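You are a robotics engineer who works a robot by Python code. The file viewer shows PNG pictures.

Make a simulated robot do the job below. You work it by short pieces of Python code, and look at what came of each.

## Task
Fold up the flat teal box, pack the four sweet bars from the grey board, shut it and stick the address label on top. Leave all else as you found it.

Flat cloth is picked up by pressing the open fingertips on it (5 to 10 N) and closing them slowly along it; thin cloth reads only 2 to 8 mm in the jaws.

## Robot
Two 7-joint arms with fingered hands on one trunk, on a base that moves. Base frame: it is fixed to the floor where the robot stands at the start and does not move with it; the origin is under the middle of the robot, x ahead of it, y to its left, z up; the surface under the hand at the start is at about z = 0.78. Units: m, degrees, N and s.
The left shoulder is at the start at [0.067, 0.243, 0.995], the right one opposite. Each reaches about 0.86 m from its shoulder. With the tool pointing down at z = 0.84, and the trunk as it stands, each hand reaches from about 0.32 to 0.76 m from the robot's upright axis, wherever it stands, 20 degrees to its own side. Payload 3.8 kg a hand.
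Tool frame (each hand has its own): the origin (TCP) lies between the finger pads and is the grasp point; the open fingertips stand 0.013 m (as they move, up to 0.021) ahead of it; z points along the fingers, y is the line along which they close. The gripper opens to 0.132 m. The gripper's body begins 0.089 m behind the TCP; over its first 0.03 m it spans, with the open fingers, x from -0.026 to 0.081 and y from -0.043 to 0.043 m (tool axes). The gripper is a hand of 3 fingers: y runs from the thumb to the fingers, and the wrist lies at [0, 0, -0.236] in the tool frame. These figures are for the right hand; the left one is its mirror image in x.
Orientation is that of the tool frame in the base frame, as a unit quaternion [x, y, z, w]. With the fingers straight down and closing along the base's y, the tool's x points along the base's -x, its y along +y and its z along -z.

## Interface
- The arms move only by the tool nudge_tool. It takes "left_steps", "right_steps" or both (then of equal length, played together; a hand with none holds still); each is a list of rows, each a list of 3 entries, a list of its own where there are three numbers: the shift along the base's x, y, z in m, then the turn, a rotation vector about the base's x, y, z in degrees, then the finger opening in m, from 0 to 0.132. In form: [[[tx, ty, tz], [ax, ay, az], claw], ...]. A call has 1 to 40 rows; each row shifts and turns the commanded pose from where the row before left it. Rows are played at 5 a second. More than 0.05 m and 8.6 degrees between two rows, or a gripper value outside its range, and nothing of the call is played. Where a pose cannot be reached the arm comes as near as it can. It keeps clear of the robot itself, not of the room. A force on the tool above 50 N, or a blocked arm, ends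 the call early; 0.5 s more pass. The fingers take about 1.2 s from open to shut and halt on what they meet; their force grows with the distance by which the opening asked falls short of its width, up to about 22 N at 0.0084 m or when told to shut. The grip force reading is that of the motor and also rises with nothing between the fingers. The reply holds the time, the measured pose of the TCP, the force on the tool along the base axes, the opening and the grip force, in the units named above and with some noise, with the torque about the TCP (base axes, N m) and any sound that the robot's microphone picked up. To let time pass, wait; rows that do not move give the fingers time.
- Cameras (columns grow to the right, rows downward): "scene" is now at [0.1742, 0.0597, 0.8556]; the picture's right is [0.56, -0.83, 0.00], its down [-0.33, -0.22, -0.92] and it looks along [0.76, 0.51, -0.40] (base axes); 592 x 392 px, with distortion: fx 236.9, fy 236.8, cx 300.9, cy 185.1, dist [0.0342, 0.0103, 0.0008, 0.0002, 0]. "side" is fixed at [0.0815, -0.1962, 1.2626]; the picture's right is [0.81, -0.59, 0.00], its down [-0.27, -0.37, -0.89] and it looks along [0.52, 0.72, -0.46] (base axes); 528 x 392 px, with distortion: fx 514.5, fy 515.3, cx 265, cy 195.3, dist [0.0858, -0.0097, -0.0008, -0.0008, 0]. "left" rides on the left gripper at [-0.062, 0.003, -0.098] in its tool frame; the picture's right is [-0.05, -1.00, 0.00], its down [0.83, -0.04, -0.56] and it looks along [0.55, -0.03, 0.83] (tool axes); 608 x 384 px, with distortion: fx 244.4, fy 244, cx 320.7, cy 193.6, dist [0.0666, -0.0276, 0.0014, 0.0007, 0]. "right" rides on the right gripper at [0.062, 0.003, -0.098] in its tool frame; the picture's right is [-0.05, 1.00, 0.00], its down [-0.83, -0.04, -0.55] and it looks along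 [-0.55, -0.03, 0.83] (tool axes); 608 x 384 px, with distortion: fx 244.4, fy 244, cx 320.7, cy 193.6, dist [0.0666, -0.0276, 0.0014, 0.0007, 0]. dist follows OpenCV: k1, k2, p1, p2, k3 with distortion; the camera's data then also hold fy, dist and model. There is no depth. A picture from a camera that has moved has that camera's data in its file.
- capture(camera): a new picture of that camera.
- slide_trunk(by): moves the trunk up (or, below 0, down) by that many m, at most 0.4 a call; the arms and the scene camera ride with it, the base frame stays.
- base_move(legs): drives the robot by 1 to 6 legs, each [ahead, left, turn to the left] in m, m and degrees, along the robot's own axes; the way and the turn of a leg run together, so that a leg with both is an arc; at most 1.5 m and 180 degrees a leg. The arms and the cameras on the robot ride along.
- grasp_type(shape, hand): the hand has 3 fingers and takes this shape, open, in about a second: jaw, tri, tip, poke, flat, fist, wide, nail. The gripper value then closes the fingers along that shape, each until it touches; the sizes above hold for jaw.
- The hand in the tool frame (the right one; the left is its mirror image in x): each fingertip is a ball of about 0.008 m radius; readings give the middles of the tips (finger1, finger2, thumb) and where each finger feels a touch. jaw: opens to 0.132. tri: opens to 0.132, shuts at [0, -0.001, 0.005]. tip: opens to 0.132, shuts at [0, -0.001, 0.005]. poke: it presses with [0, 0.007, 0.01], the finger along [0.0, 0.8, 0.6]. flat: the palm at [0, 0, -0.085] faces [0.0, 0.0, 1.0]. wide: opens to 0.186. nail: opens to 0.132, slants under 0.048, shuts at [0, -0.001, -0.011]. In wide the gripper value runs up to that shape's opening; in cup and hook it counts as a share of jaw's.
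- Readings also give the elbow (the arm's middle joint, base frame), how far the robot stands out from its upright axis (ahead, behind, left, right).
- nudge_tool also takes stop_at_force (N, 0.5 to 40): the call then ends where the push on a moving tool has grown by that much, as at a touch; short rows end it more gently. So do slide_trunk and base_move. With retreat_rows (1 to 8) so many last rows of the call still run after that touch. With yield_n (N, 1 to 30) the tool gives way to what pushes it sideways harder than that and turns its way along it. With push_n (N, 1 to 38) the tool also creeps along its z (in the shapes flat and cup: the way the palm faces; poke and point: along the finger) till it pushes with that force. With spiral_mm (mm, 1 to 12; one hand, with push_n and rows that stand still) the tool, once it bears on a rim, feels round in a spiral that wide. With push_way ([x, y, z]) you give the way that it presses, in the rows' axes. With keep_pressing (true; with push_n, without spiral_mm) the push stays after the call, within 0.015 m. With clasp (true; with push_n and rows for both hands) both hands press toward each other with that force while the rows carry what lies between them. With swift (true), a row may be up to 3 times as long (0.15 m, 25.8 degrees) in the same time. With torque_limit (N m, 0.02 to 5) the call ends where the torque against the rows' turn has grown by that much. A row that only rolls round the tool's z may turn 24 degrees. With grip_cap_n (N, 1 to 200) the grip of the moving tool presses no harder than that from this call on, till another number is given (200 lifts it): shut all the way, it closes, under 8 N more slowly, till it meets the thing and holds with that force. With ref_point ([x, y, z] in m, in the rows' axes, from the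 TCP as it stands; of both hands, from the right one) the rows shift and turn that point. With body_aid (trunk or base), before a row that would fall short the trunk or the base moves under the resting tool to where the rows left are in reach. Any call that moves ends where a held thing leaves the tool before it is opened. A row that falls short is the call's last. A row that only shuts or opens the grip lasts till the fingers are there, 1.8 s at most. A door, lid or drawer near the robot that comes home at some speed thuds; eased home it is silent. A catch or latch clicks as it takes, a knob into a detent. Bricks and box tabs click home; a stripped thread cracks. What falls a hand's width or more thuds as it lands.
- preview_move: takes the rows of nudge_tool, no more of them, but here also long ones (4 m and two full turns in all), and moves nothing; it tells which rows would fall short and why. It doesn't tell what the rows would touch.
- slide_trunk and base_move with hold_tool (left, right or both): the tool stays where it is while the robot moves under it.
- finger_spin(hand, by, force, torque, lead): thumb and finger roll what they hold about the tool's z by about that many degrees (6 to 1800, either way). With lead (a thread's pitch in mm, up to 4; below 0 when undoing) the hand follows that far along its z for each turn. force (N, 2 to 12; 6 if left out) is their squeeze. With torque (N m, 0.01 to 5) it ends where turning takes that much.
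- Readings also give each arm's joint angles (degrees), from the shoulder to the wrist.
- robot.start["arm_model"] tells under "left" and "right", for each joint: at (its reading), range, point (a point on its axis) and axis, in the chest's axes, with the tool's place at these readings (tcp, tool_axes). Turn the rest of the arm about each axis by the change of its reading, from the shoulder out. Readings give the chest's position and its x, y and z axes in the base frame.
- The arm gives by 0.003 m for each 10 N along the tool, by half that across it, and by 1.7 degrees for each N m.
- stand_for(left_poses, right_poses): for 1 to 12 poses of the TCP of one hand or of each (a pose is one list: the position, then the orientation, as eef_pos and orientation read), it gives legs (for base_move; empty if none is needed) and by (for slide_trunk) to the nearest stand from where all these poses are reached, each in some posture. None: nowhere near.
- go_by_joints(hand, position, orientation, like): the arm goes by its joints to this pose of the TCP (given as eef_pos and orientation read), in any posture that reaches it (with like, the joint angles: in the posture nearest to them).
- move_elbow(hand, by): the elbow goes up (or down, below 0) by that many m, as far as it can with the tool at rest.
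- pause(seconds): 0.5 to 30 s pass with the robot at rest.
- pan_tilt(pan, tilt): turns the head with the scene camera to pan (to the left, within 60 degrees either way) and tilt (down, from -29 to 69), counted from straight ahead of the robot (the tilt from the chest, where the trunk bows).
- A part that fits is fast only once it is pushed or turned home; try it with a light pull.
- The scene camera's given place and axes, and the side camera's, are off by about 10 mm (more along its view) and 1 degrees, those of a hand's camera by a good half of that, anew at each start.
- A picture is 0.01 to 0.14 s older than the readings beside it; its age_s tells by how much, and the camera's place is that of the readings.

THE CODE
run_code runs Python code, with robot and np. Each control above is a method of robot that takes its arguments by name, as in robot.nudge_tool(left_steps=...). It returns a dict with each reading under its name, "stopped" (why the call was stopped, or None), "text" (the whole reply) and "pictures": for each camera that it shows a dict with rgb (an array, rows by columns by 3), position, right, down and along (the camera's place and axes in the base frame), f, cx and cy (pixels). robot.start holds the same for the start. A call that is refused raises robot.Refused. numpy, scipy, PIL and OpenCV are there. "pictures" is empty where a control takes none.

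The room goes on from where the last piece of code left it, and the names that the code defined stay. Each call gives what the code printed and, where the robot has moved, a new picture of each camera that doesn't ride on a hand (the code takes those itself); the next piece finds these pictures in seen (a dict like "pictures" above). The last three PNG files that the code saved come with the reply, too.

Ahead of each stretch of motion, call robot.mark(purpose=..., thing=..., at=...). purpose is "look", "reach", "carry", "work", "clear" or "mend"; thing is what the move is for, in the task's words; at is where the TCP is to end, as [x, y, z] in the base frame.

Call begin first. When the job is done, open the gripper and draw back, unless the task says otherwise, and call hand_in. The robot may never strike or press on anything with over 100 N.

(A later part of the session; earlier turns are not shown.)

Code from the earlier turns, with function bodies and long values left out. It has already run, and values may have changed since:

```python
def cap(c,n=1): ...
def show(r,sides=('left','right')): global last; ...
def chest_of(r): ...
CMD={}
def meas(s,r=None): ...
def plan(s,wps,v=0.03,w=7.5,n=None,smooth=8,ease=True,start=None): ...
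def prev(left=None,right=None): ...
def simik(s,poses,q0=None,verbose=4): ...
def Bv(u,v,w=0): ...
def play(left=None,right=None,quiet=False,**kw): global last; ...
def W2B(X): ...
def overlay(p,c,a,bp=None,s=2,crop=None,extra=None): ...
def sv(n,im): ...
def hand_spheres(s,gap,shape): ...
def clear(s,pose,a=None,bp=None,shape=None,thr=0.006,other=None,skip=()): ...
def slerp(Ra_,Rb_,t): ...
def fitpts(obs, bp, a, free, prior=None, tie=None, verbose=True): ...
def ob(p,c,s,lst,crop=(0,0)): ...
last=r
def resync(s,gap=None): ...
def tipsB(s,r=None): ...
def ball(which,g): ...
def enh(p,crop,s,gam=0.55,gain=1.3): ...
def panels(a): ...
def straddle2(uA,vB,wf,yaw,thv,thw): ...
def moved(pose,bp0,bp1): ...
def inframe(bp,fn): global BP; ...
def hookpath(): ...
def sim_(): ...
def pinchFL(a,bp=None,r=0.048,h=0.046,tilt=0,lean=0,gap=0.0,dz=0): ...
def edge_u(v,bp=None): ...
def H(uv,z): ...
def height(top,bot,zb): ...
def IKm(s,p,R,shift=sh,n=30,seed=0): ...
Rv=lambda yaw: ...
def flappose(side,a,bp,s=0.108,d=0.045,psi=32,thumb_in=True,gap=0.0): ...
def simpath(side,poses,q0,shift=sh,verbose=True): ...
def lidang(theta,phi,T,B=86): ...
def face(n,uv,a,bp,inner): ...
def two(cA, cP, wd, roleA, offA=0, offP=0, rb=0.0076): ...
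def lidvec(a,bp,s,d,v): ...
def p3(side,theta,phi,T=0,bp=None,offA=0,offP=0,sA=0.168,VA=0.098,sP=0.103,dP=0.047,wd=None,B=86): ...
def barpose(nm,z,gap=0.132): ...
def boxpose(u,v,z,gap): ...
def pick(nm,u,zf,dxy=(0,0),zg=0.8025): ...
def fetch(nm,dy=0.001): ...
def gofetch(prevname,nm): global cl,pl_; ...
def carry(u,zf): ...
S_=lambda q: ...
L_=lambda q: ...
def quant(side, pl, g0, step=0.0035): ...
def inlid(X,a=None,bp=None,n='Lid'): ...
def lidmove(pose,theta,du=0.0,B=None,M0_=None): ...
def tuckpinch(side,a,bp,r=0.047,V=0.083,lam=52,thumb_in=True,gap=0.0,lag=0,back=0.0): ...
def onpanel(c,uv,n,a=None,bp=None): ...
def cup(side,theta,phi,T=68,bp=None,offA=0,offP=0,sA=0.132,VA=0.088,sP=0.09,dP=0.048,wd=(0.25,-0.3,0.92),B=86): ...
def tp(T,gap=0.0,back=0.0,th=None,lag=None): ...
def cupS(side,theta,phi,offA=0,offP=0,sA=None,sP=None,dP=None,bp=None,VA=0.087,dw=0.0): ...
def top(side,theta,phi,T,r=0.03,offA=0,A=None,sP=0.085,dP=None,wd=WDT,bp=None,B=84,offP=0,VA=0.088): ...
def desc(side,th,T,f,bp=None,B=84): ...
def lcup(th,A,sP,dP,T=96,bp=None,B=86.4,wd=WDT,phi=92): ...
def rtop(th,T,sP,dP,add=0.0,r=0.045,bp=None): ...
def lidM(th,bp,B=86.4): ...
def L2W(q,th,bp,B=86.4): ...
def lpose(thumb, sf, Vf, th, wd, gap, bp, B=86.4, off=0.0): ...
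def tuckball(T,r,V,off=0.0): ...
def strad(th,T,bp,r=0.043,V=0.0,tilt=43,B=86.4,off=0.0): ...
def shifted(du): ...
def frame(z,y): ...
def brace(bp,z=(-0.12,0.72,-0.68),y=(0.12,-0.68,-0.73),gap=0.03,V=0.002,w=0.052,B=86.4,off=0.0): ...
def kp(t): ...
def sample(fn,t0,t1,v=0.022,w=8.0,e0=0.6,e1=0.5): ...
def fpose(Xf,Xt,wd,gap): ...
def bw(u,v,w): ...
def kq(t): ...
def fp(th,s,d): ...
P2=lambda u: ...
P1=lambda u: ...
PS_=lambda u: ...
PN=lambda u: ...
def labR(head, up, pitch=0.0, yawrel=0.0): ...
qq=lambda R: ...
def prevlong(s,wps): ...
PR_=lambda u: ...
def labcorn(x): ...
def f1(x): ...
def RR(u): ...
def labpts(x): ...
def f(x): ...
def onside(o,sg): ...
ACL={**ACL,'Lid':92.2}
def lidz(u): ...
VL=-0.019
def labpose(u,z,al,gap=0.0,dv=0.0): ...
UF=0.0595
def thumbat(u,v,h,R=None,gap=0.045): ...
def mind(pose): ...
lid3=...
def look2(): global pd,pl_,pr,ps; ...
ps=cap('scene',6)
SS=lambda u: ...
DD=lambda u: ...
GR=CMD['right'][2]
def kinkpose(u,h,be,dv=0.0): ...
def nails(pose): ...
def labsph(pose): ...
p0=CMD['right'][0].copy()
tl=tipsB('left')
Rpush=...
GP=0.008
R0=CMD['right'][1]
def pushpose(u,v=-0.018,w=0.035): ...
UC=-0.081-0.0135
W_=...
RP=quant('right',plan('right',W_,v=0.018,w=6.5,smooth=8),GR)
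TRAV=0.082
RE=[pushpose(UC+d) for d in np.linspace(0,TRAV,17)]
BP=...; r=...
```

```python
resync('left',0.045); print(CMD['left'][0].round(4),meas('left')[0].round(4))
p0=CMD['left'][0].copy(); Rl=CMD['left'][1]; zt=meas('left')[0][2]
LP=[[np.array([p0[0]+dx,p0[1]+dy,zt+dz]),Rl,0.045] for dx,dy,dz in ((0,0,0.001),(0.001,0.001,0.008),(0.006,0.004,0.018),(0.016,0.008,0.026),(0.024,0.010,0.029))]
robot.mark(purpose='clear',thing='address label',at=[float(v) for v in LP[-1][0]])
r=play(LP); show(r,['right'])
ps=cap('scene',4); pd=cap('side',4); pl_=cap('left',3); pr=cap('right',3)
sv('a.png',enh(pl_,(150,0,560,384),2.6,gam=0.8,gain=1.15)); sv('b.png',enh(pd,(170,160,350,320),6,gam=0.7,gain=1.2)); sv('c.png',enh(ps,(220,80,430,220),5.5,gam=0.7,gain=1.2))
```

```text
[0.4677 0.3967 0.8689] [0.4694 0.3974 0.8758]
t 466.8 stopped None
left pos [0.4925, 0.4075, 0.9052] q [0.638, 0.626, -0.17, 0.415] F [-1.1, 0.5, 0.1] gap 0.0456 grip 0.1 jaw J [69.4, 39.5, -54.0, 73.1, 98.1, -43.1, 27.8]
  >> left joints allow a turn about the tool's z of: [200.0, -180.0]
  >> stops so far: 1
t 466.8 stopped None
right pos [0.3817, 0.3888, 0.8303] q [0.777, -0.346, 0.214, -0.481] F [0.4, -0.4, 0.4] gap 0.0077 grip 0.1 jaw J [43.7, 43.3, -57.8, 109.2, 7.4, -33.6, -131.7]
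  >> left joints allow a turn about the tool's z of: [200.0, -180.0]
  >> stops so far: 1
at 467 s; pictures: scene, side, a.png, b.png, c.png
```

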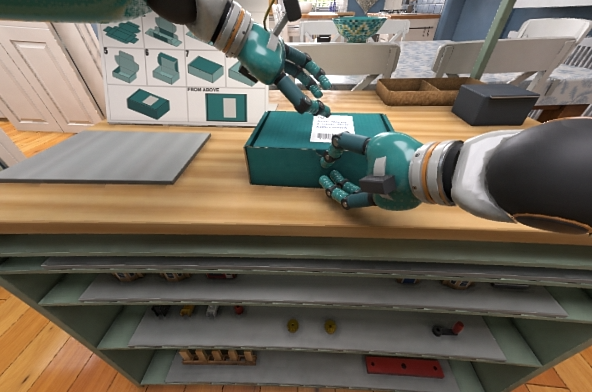

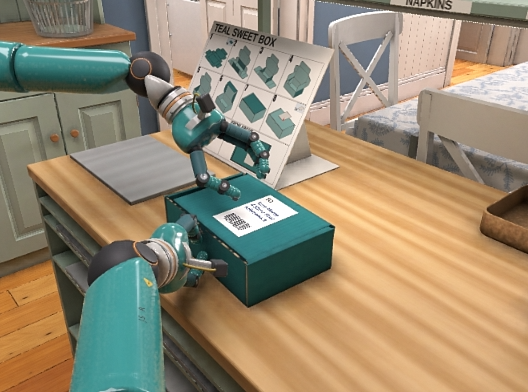

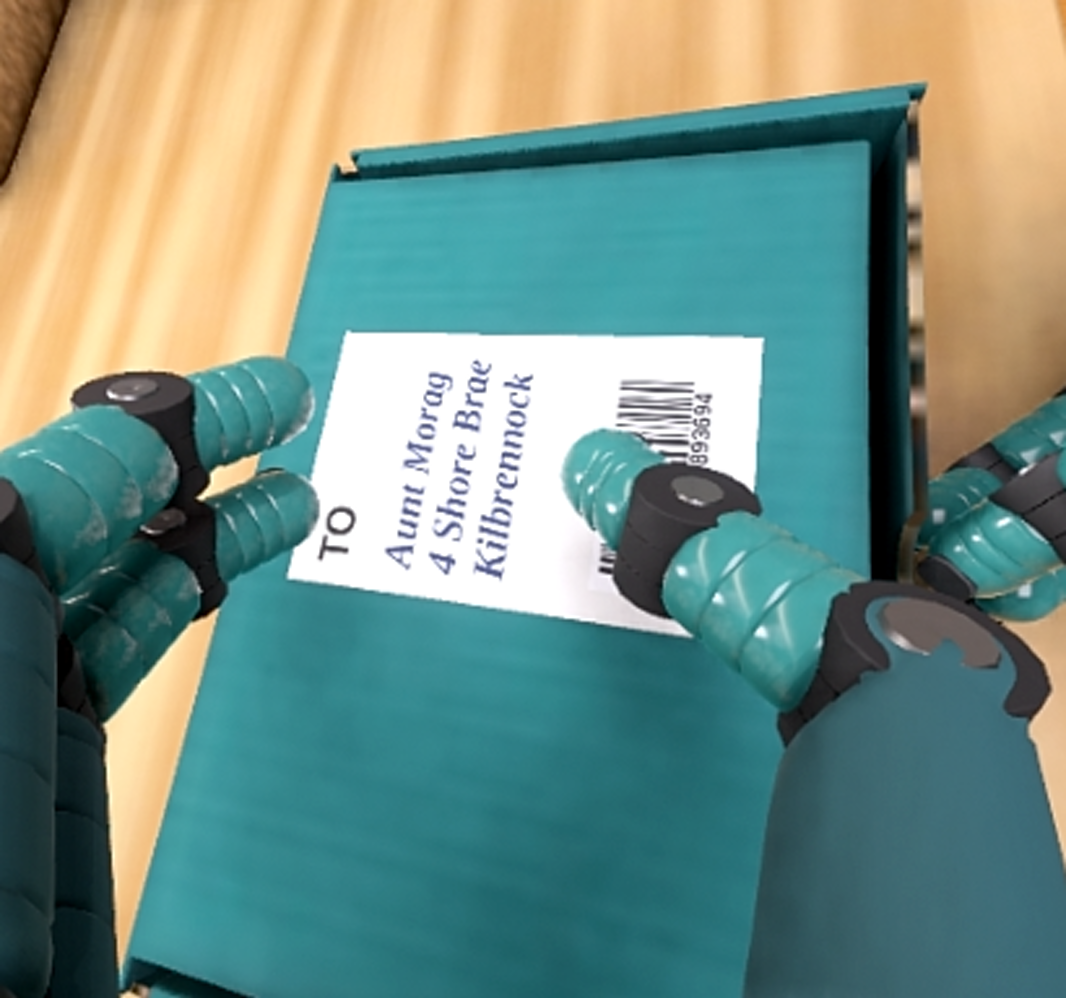

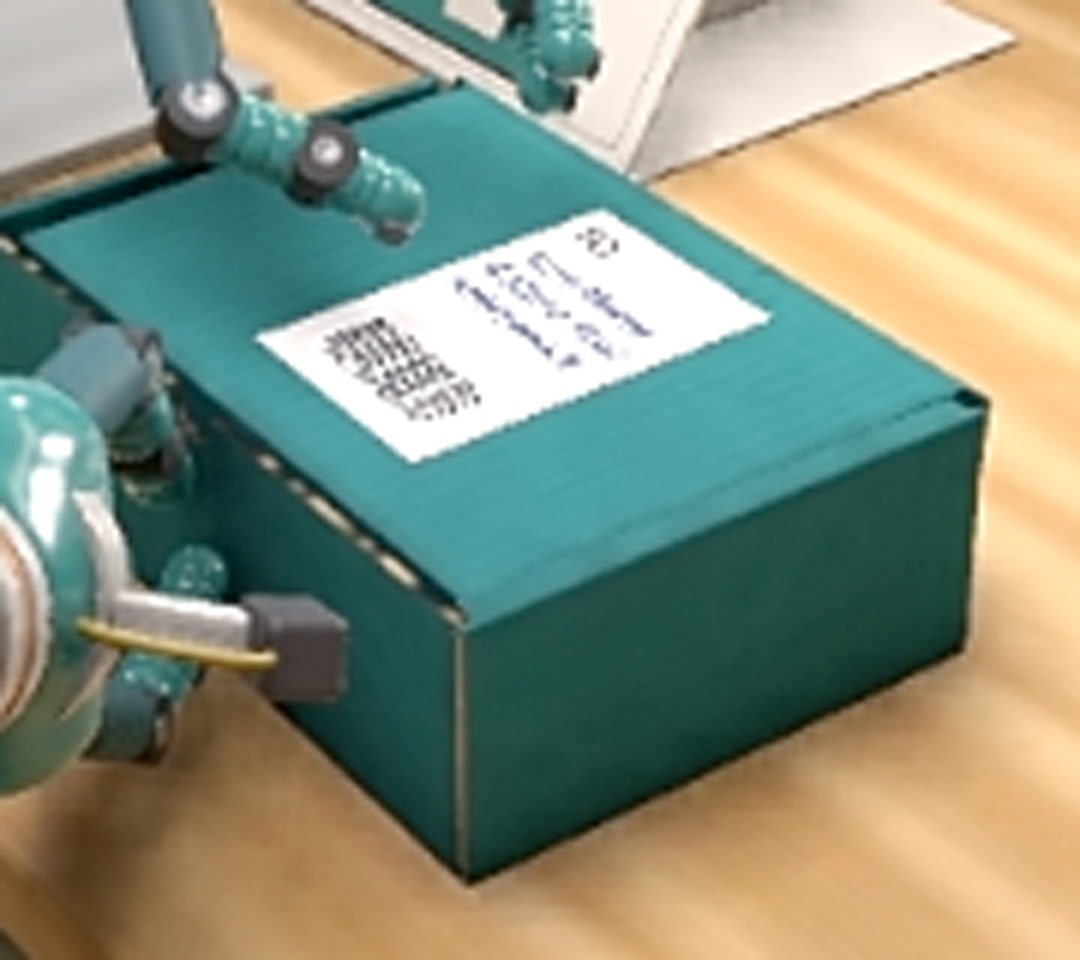

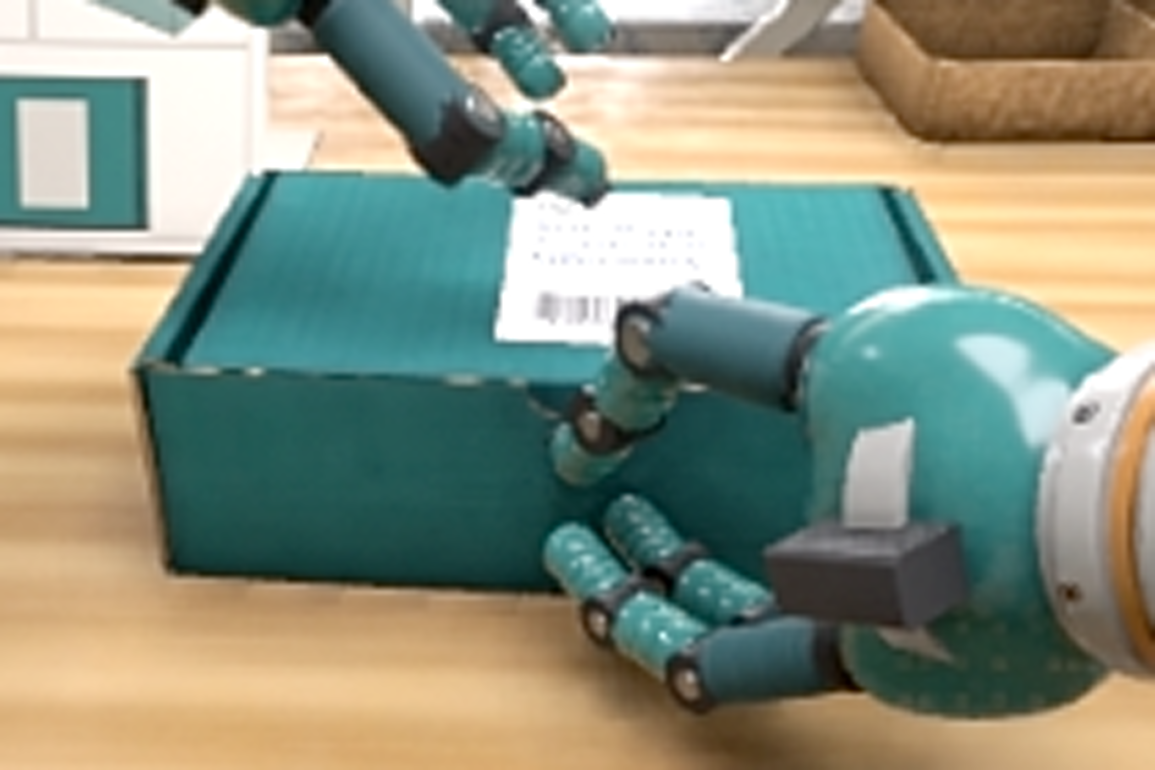

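```python
obs=ob(ps,'scene',5.5,[('F',(-0.1527,0.121),(143,368)),('F',(-0.079,0.121),(171,571)),('Lid',(0.1535,0.112),(276,174)),('Lid',(0.1535,-0.112),(882,188))],crop=(220,80))
obs+=ob(pd,'side',6,[('F',(-0.1527,-0.121),(458,612)),('F',(-0.079,-0.121),(466,880)),('SR',(0.079,-0.1222),(962,648)),('B',(0.1535,-0.121),(984,398)),('Lid',(0.3071,0.112),(28,238))],crop=(170,160))
obs+=ob(pl_,'left',2.6,[('B',(0.1535,-0.121),(336,167)),('SR',(0.079,-0.1965),(356,150)),('SR',(-0.079,-0.1965),(922,85)),('Lid',(0.3071,-0.112),(866,142)),('Lid',(0.1535,0.112),(132,957)),('F',(-0.1527,-0.121),(912,102))],crop=(150,0))
b,a=fitpts(obs,BP,{**ACL,'B':85,'Lid':98},['x','y','yaw','B','Lid','F']); print('lid slope',180-a['B']-a['Lid'])
BP=b.copy(); AN=a
sv('a.png',overlay(pl_,'left',a,b,s=2)); print(tipsB('right').round(4),tipsB('left').round(4))
```

```text
bp [0.4819 0.4014 0.782  0.0007] yaw 0.04 {'F': 92.4, 'B': 83.7, 'Lid': 97.8, 'T': 90.0, 'FR': 88.0, 'FL': 89.0, 'BR': 88.0, 'BL': 89.0, 'DR': 88.0, 'DL': 88.0, 'SR': 90.0, 'SL': 90.0, 'PR': 88.0, 'PL': 88.0, 'IR': 92.0, 'IL': 92.0}
 resid [2.3 1.8 2.  1.8 4.  2.2 1.3 2.3 2.1 3.3 1.2 5.  0.6 1.4 2.6]
lid slope -1.5003676663420435
[[-0.092  -0.0221  0.035 ]
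 [-0.109  -0.0043  0.0354]
 [-0.0931 -0.0056  0.0589]] [[ 0.0385 -0.0013  0.1388]
 [ 0.0423  0.0147  0.1211]
 [-0.018  -0.0006  0.1105]]
at 467 s; pictures: a.png
```

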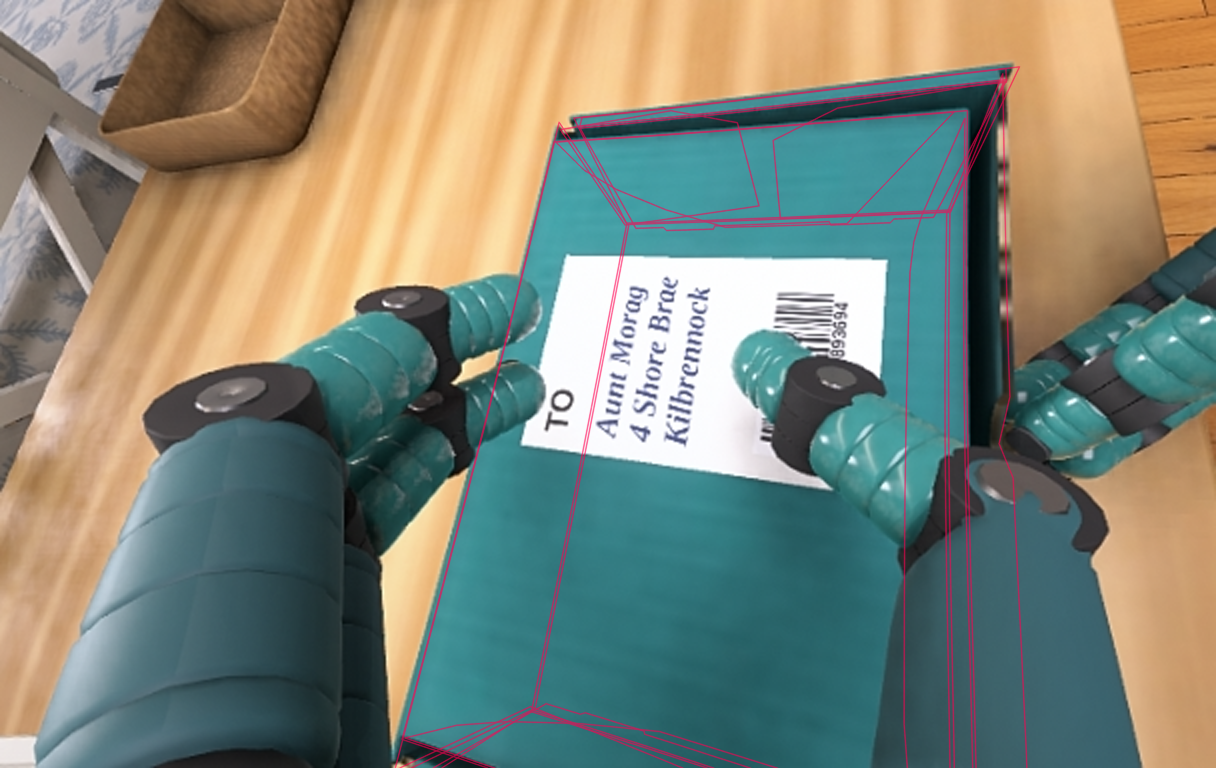

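```python
Rhook=frame((0.1,-0.75,-0.65),(0.8,0.45,-0.40)); GH=0.045
def hook(u,w=0.062,v=-0.012): return [BP[:3]+Bv(u,v,w)-Rhook@ball('f1',GH),Rhook,GH]
for u in (0.105,0.0956,0.0886):
    p=hook(u); print(u,p[0].round(3),clear('left',p,AN if u>0.09 else ACL,BP,thr=0.012,other=CMD['right']),[W2B(p[0]+p[1]@ball(k,GH)).round(3).tolist() for k in ('f1','f2','th')])
shf=np.array([0.10,0,0]); ch=chest_of(last)
st=[CMD['left'][0]+shf,CMD['left'][1],GH]
W_=[[hook(0.118,0.10,-0.005)[0],slerp(st[1],Rhook,0.65),GH],hook(0.108,0.07),hook(0.102)]
LPH=plan('left',W_,v=0.015,w=7,smooth=6,start=st)
for i,p in enumerate(LPH): print(i,p[0].round(3),clear('left',p,AN,BP,thr=0.01))
simik('left',[[p[0]-shf,p[1],p[2]] for p in LPH+[hook(0.082)]],verbose=3)
simik('right',[[CMD['right'][0]-shf*k,CMD['right'][1],GP] for k in (0.5,1.0)],verbose=1)
print(prevlong('right',[[CMD['right'][0]-shf,CMD['right'][1],GP]])); print(prevlong('left',[[p[0]-shf,p[1],p[2]] for p in (LPH[3],LPH[-1])]))
nm,C,rr=hand_spheres('left',GH,'jaw')
print('nearest the card stand',min((0.645-(p[0]+C@p[1].T)[:,0]-rr)[(p[0]+C@p[1].T)[:,1]+rr>0.53].min() for p in [st]+LPH).round(3))
```

```text
0.105 [0.569 0.374 0.867] ['B:f2mid0 8', 'Lid:f2mid0 8'] [[0.105, -0.012, 0.062], [0.119, -0.023, 0.077], [0.063, -0.045, 0.094]]
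0.0956 [0.559 0.374 0.867] ['B:f2mid0 -2', 'Lid:f2mid0 -2'] [[0.096, -0.012, 0.062], [0.109, -0.023, 0.077], [0.053, -0.045, 0.094]]
0.0886 [0.552 0.374 0.867] ['B:f2mid0 -1', 'Lid:f2mid0 -1'] [[0.089, -0.012, 0.062], [0.102, -0.023, 0.077], [0.046, -0.045, 0.094]]
0 [0.591 0.404 0.905] []
1 [0.589 0.399 0.905] []
2 [0.587 0.393 0.905] []
3 [0.584 0.388 0.905] []
4 [0.582 0.382 0.905] []
5 [0.579 0.378 0.896] []
6 [0.575 0.376 0.884] []
7 [0.57  0.374 0.873] ['B:f2tip 10', 'Lid:f2tip 10']
8 [0.566 0.374 0.867] ['B:f2mid0 5', 'Lid:f2mid0 5']
l 0 [0.491 0.404 0.905] [ 70.  39. -54.  73.  98. -43.  31.] 0.0 0.0 elb [0.18 0.76 1.06] wr [0.42 0.58 1.05]
l 3 [0.484 0.388 0.905] [ 73.  36. -55.  68. 101. -49.  48.] 0.0 0.0 elb [0.2  0.74 1.07] wr [0.43 0.56 1.06]
l 6 [0.475 0.376 0.884] [ 73.  32. -56.  61. 106. -53.  60.] 0.0 0.0 elb [0.2  0.72 1.06] wr [0.45 0.55 1.04]
l 9 [0.446 0.374 0.867] [ 70.  34. -57.  68. 104. -51.  68.] 0.0 0.0 elb [0.19 0.74 1.05] wr [0.42 0.55 1.02]
r 0 [0.332 0.389 0.83 ] [  38.   44.  -58.  118.    2.  -39. -130.] 0.0 0.0 elb [ 0.06 -0.03  0.96] wr [0.18 0.25 0.94]
r 1 [0.282 0.389 0.83 ] [  32.   45.  -59.  126.   -5.  -43. -129.] 0.0 0.0 elb [ 0.03 -0.03  0.94] wr [0.13 0.25 0.94]
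every row is in reach
right 
every row is in reach
left 
nearest the card stand 0.045
at 467 s; pictures: scene, side
```

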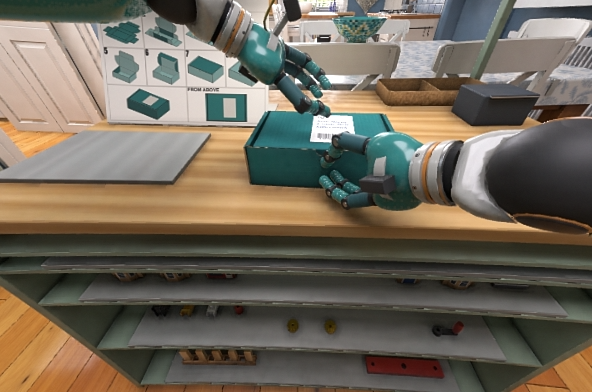

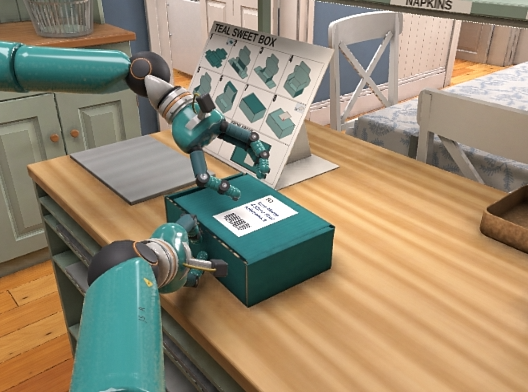

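```python
print(CMD, BP, AN, GH, GP)
look2()
```

```text
{'left': [array([0.4917, 0.4067, 0.9048]), array([[ 0.1537,  0.9399,  0.3049],
       [ 0.6506,  0.136 , -0.7472],
       [-0.7437,  0.3132, -0.5906]]), 0.045], 'right': [array([0.3816, 0.3891, 0.8301]), array([[ 0.6691, -0.3374,  0.6621],
       [-0.7431, -0.3038,  0.5962],
       [-0.    , -0.891 , -0.454 ]]), 0.008]} [0.4819 0.4014 0.782  0.0007] {'F': np.float64(92.43783455236418), 'B': np.float64(83.72805901034589), 'Lid': np.float64(97.77230865599616), 'T': 90, 'FR': 88, 'FL': 89, 'BR': 88, 'BL': 89, 'DR': 88, 'DL': 88, 'SR': 90, 'SL': 90, 'PR': 88, 'PL': 88, 'IR': 92, 'IL': 92, 'pitch': 0, 'roll': 0} 0.045 0.008
at 467 s; pictures: a.png, b.png, c.png
```

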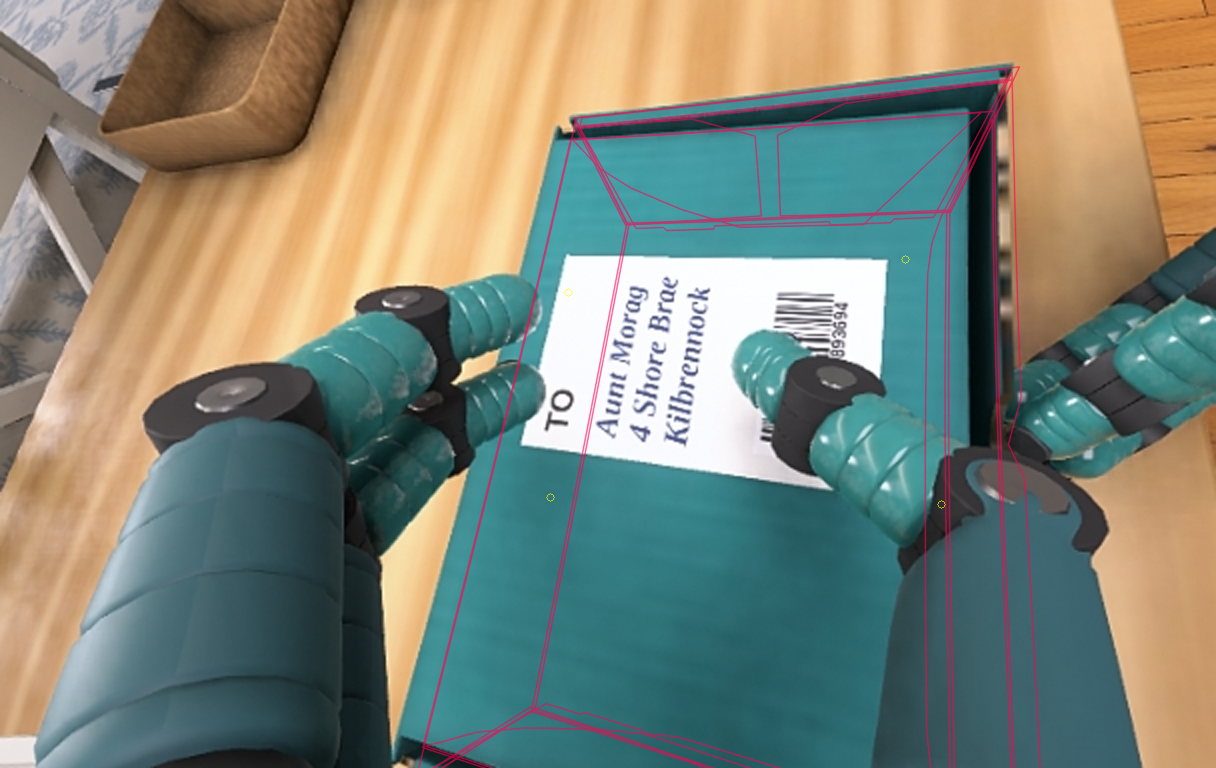

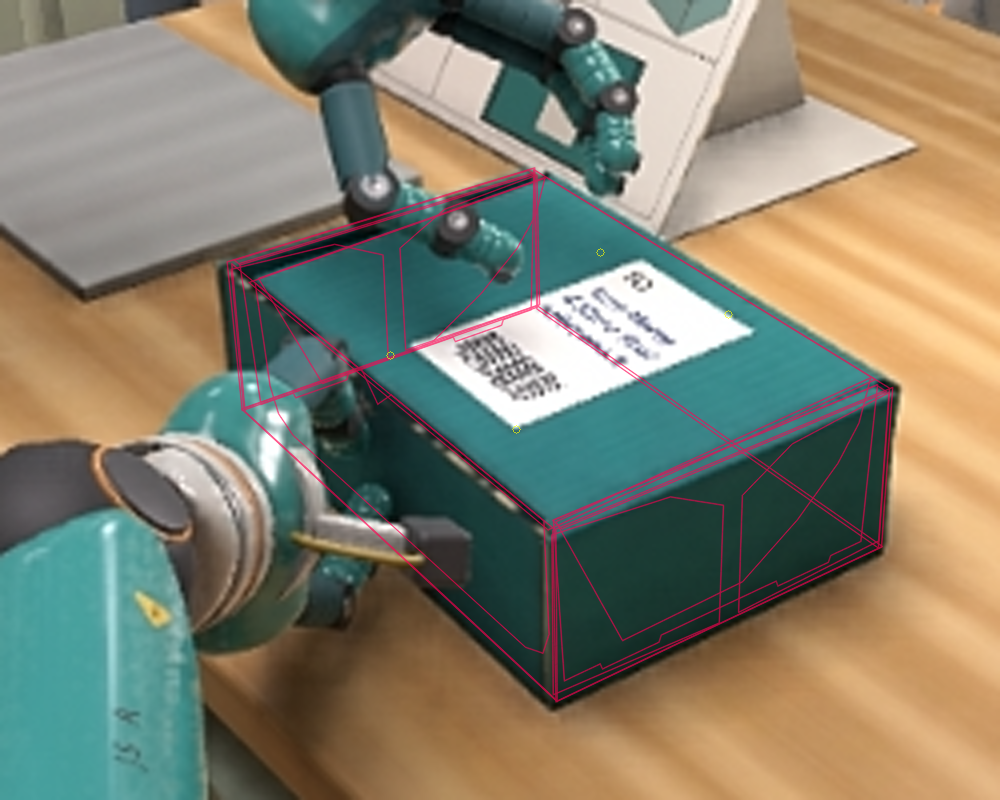

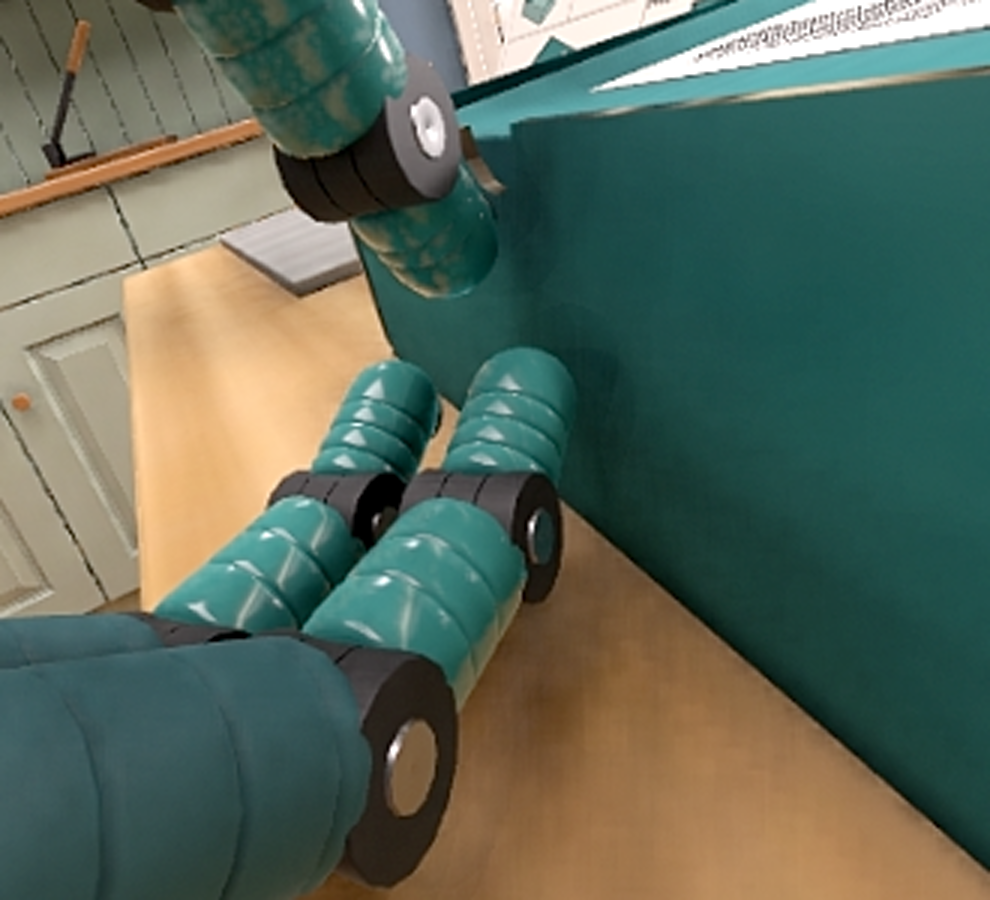

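```python
robot.mark(purpose='mend',thing='teal box (back wall leaning out)',at=[float(x) for x in hook(0.102)[0]])
r=robot.base_move(legs=[[0.10,0,0]],hold_tool='right'); last=r
print(r['text'][:1500])
resync('left',0.045); resync('right',GP)
print(CMD['left'][0],meas('left')[0],CMD['right'][0],meas('right')[0])
PLh=plan('left',[[hook(0.118,0.10,-0.005)[0],slerp(CMD['left'][1],Rhook,0.65),GH],hook(0.108,0.07),hook(0.102)],v=0.015,w=7,smooth=6)
for p in PLh: print(p[0].round(3),round(p[2],3),clear('left',p,AN,BP,thr=0.008,other=CMD['right']))
prev(left=PLh)
look2()
```

```text
time: 469.3
left_eef_pos: [0.5933, 0.4062, 0.9044]
left_orientation: [0.638, 0.626, -0.17, 0.415]
left_contact_force: [0.0, -0.3, -0.7]
left_ft_torque: [0.0, 0.0, -0.03]
left_finger_gap: 0.0453
left_grasp_force: 0.1
left_shape: jaw
left_fingertips: [[-0.0119, 0.0302, 0.0045], [0.0122, 0.0302, 0.0044], [0.0004, -0.0318, 0.0039]]
left_joint angles: [69.4, 39.6, -54.0, 73.2, 98.1, -43.1, 27.9]
left_elbow: [0.2825, 0.763, 1.0609]
right_eef_pos: [0.3821, 0.3889, 0.8299]
right_orientation: [0.777, -0.346, 0.214, -0.481]
right_contact_force: [-0.2, 0.1, 0.5]
right_ft_torque: [0.0, -0.02, 0.01]
right_finger_gap: 0.0072
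right_grasp_force: 0.0
right_shape: jaw
right_fingertips: [[0.0126, 0.012, 0.0057], [-0.012, 0.012, 0.0049], [0.0002, -0.0133, 0.0039]]
right_joint angles: [30.6, 44.2, -57.3, 125.9, -4.3, -43.1, -130.6]
right_elbow: [0.1226, -0.0346, 0.9394]
trunk travel left (down, up): [-0.466, 0.016]
robot x, y, heading: [-0.0306, 0.401, 0.1]
stands out: [0.676, 0.28, 0.439, 0.506]
chest position: [-0.0334, 0.4009, 1.1697]
chest axes: [[0.9802, 0.0019, -0.198], [-0.002, 1.0, 0.0], [0.198, 0.0004, 0.9802]]
head pan, tilt: [4.9, 37.9]
stops so far: 1
[0.592  0.4065 0.9054] [0.5933 0.4062 0.9044] [0.3808 0.3894 0.8303] [0.3821 0.3889 0.8299]
[0.591 0.404 0.905] 0.045 []
[0.589 0.399 0.905] 0.045 []
[0.587 0.393 0.905] 0.045 []
[0.585 0.387 0.905] 0.045 []
[0.582 0.382 0.905] 0.045 []
[0.579 0.378 0.896] 0.045 []
[0.575 0.376 0.884] 0.045 []
[0.57  0.374 0.873] 0.045 []
[0.566 0.374 0.867] 0.045 ['B:f2mid0 5', 'Lid:f2mid0 5']
PREVIEW: every row is in reach
left fingertips at the last pose, as now bent (base frame): [[0.597, 0.378, 0.859], [0.583, 0.39, 0.844], [0.541, 0.357, 0.877]]
at 469 s; pictures: scene, side, a.png, b.png, c.png
```

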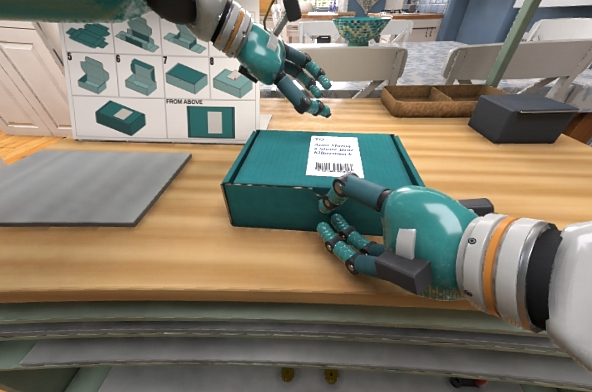

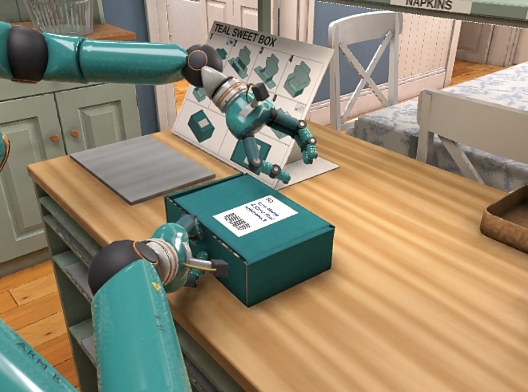

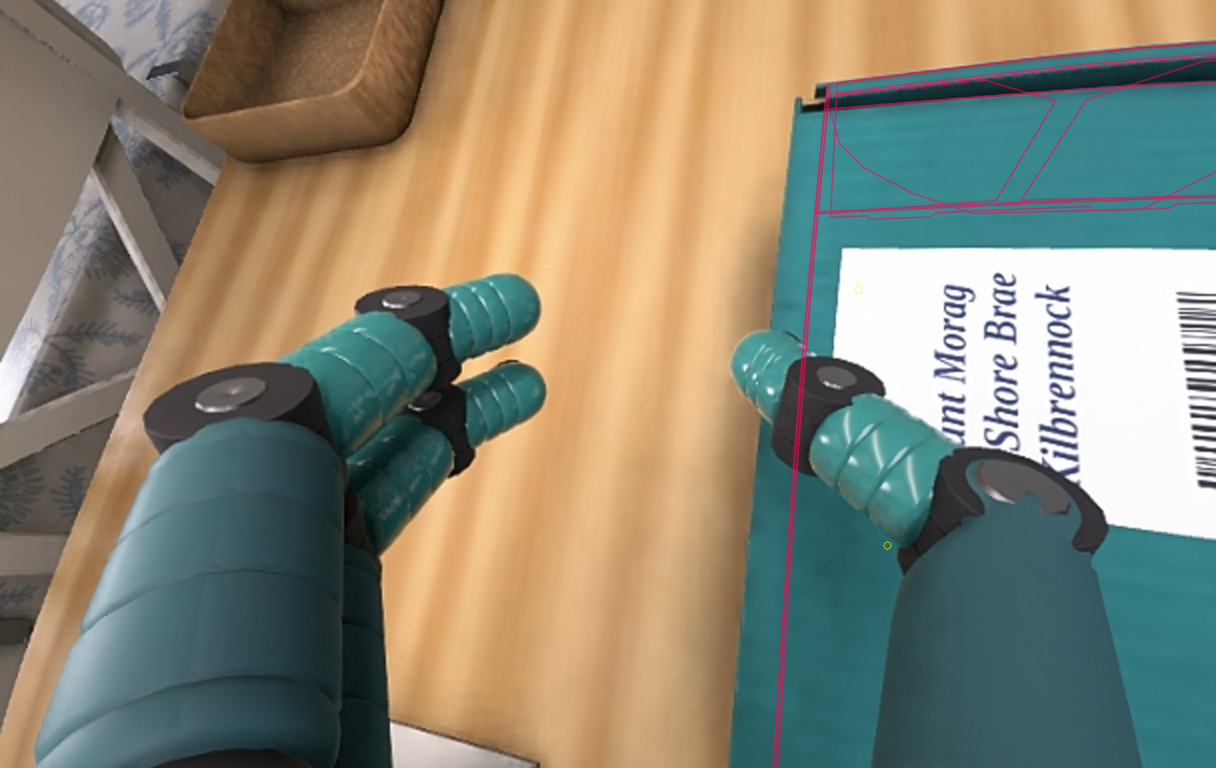

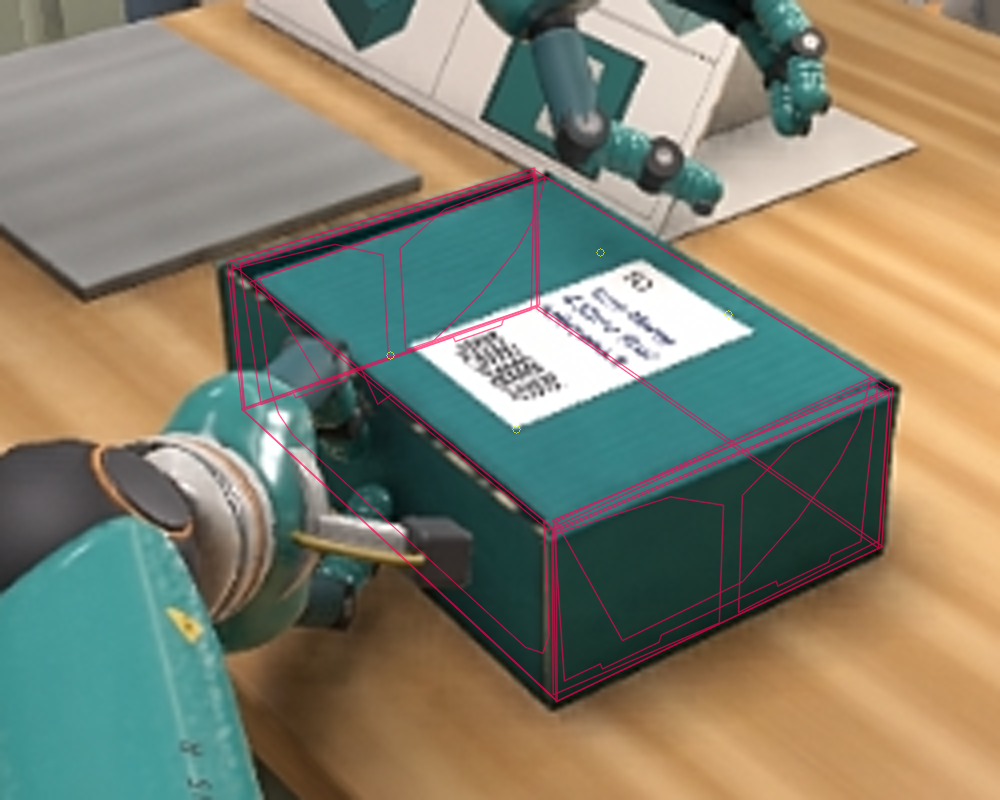

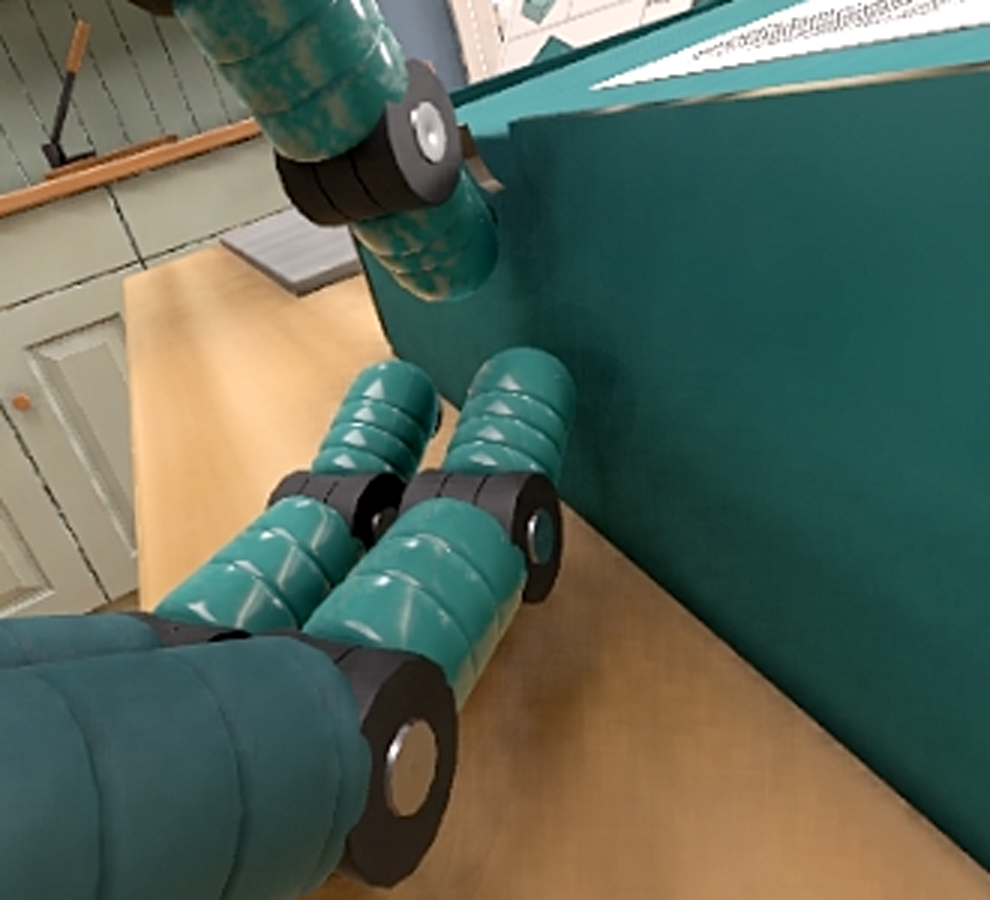

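```python
robot.mark(purpose='mend',thing='teal box (back wall leaning out)',at=[float(x) for x in hook(0.084)[0]])
r=play(left=PLh)
if not r['stopped']:
    pull=plan('left',[hook(0.082)],v=0.0025,w=5,smooth=0,ease=False)
    r=play(left=pull,stop_at_force=8)
    print(r['text'][:1400])
    print(tipsB('left') if True else '')
look2()
```

```text
t 471.7 stopped None
left pos [0.5658, 0.3749, 0.8665] q [0.39, 0.82, -0.353, 0.226] F [-0.3, -0.1, 0.3] gap 0.0453 grip 0.1 jaw J [71.8, 31.4, -55.4, 60.8, 106.3, -53.6, 63.0]
  >> left joints allow a turn about the tool's z of: [230.0, -130.0]
  >> stops so far: 1
t 473.8 stopped None
left pos [0.547, 0.3741, 0.868] q [0.391, 0.819, -0.351, 0.23] F [5.2, -0.1, 0.8] gap 0.0469 grip 0.0 jaw J [70.8, 34.9, -57.9, 68.4, 105.7, -50.2, 67.1]
  >> left_touch: [-, [0.0151, 0.0303, 0.0055], -]
  >> right_touch: [[0.0172, 0.011, 0.0149], -, [0.0054, -0.0135, 0.0139]]
  >> left joints allow a turn about the tool's z of: [240.0, -110.0]
  >> stops so far: 1
time: 473.8
left_eef_pos: [0.547, 0.3741, 0.868]
left_orientation: [0.391, 0.819, -0.351, 0.23]
left_contact_force: [5.2, -0.1, 0.8]
left_ft_torque: [0.01, -0.13, -0.11]
left_finger_gap: 0.0469
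left_grasp_force: 0.0
left_shape: jaw
left_fingertips: [[-0.0119, 0.0302, 0.0045], [0.0116, 0.0343, 0.0057], [0.0004, -0.0318, 0.0039]]
left_touch: [-, [0.0151, 0.0303, 0.0055], -]
left_joint angles: [70.8, 34.9, -57.9, 68.4, 105.7, -50.2, 67.1]
left_elbow: [0.293, 0.7367, 1.0555]
right_eef_pos: [0.3792, 0.3887, 0.8308]
right_orientation: [0.777, -0.346, 0.213, -0.481]
right_contact_force: [-4.1, 0.9, 1.6]
right_ft_torque: [0.02, -0.03, 0.01]
right_finger_gap: 0.0081
right_grasp_force: 0.1
right_shape: jaw
right_fingertips: [[0.0126, 0.012, 0.0057], [-0.012, 0.012, 0.0049], [0.0006, -0.0119, 0.003]]
right_touch: [[0.0172, 0.011, 0.0149], -, [0.0054, -0.0135, 0.0139]]
right_joint angles: [30.6, 44.3, -57.3, 126.0, -4.4, -43.1, -130.6]
right_elbow: [0.1204, -0.0356, 0.9389]
left joints allow a turn about the tool's z of: [240.0, -110.0]
trunk travel left (down, up): [-0.466, 0.016]
robot x, y, heading: [-0.0309, 0.401, 0.1]
stands out: [0.639, 0.28, 0.411, 0.506]
chest position: [-0.0341, 0.401, 1.1701]
chest axes: [[0.98, 0.0019, -0.1991], [-0.002, 1.0, 0.0], [0.1991, 0.0004, 0.98]]
head pan, tilt: [4.9, 37.9]
stops so far: 1
[[ 0.0968 -0.023   0.0789]
 [ 0.0864 -0.0108  0.0612]
 [ 0.0397 -0.0444  0.0958]]
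at 474 s; pictures: scene, side, a.png, b.png, c.png
```

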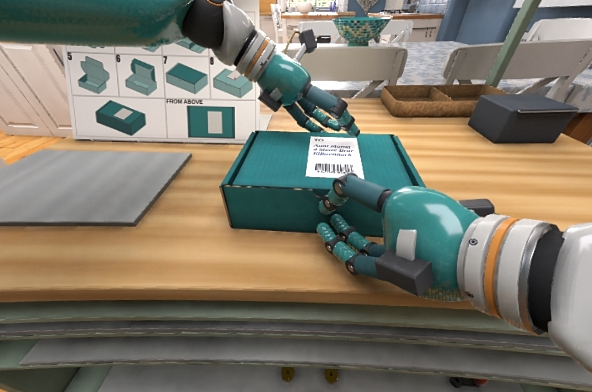

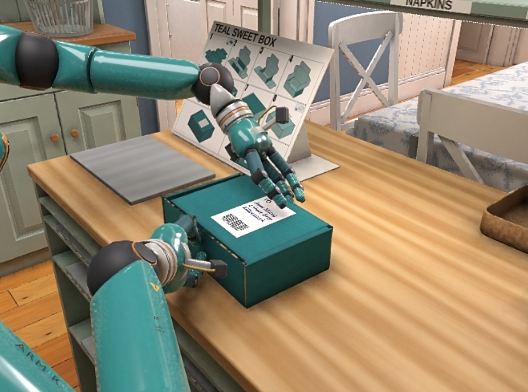

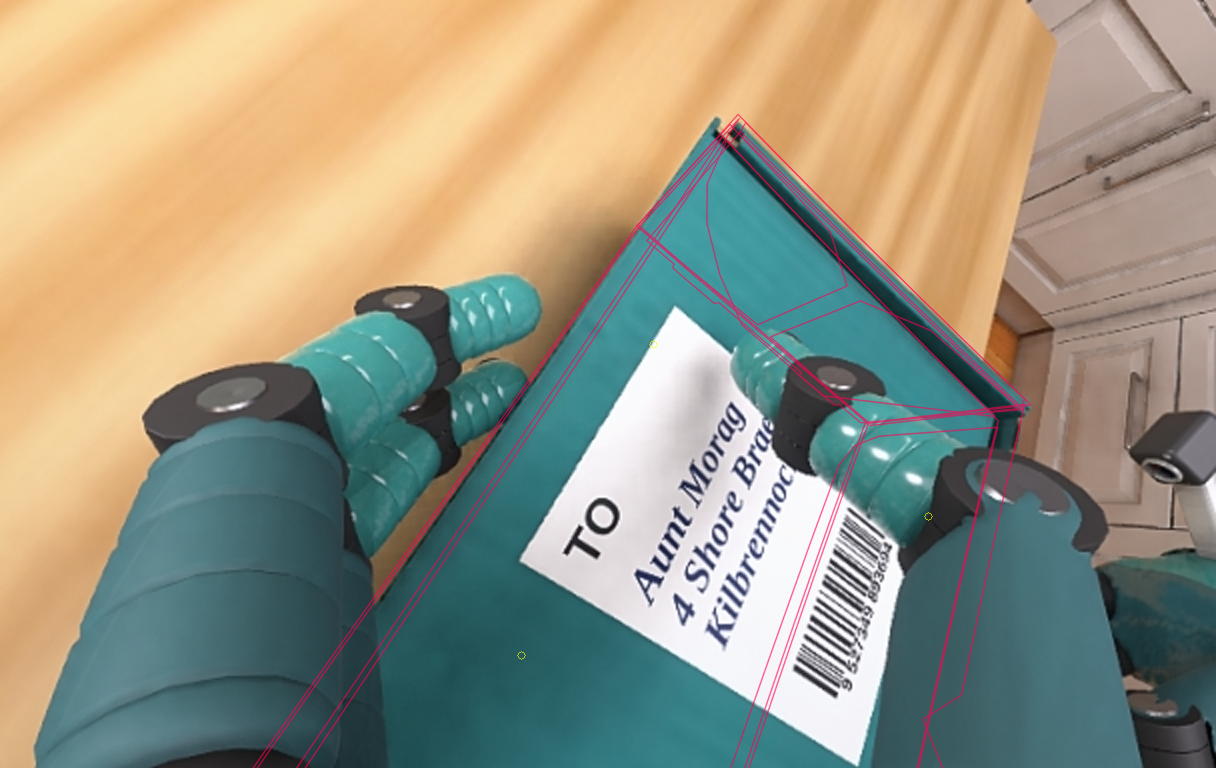

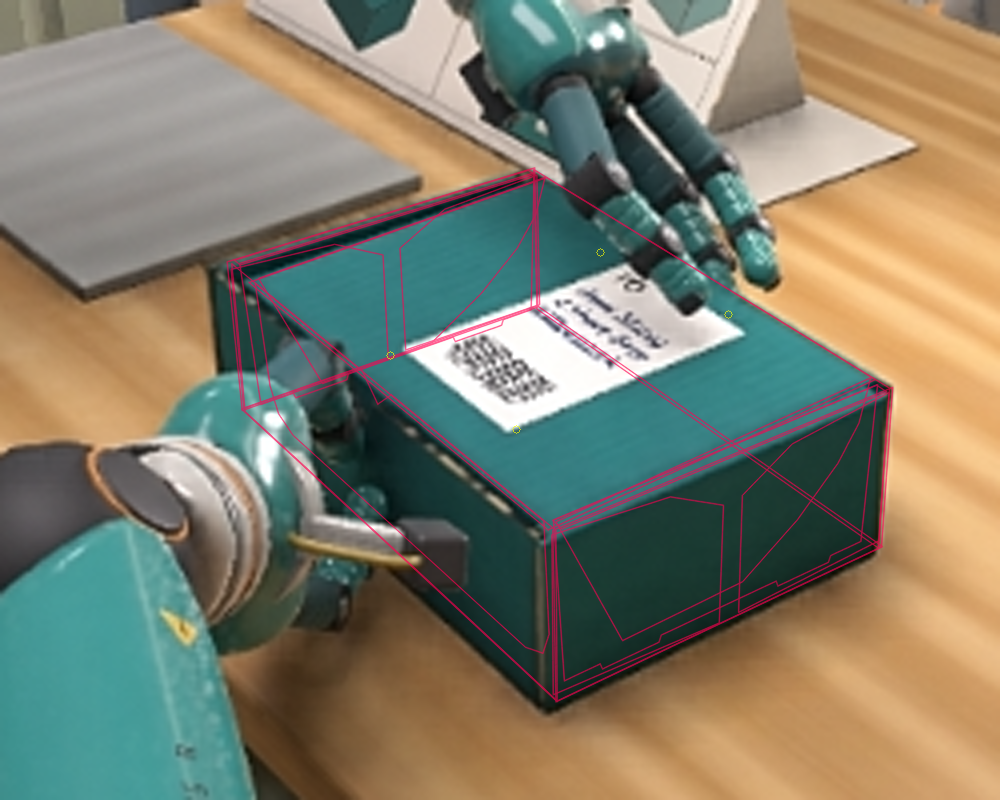

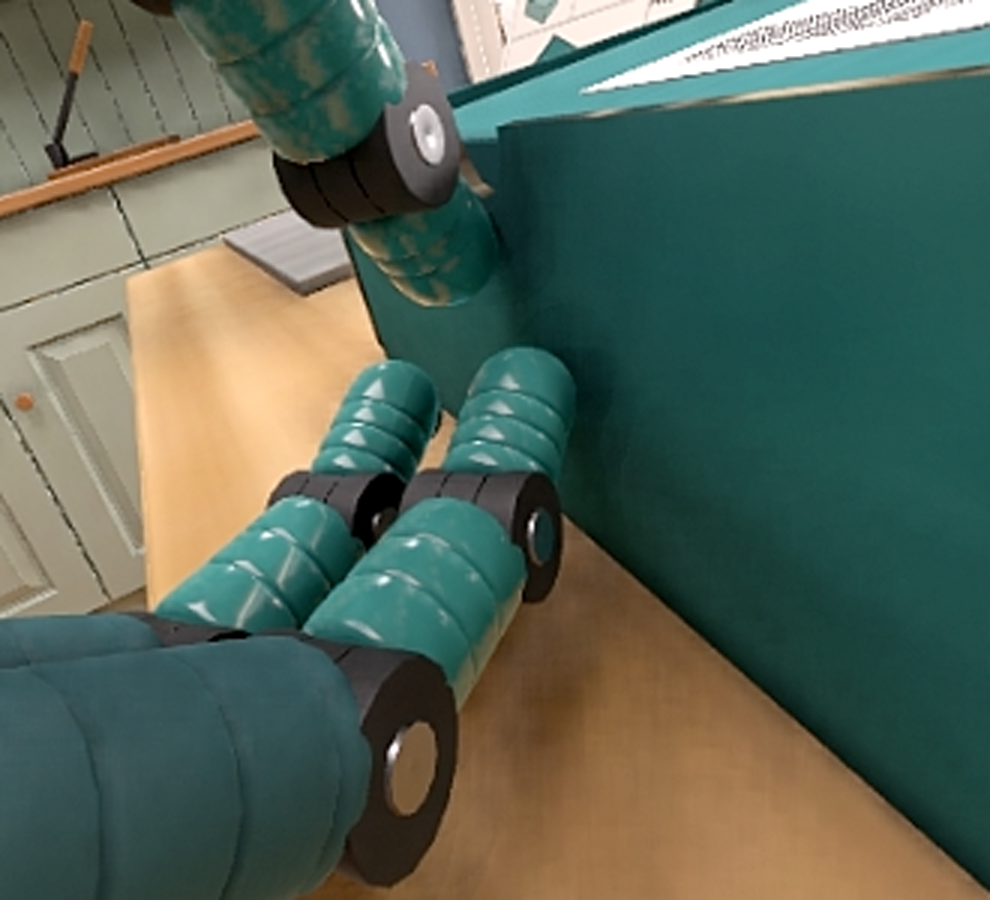

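```python
sv('a.png',enh(pl_,(330,40,560,250),4,gam=0.7,gain=1.2))
sv('b.png',enh(ps,(205,115,440,245),5,gam=0.7,gain=1.2))
sv('c.png',enh(pd,(150,160,345,320),6,gam=0.7,gain=1.2))
```

```text
at 474 s; pictures: a.png, b.png, c.png
```

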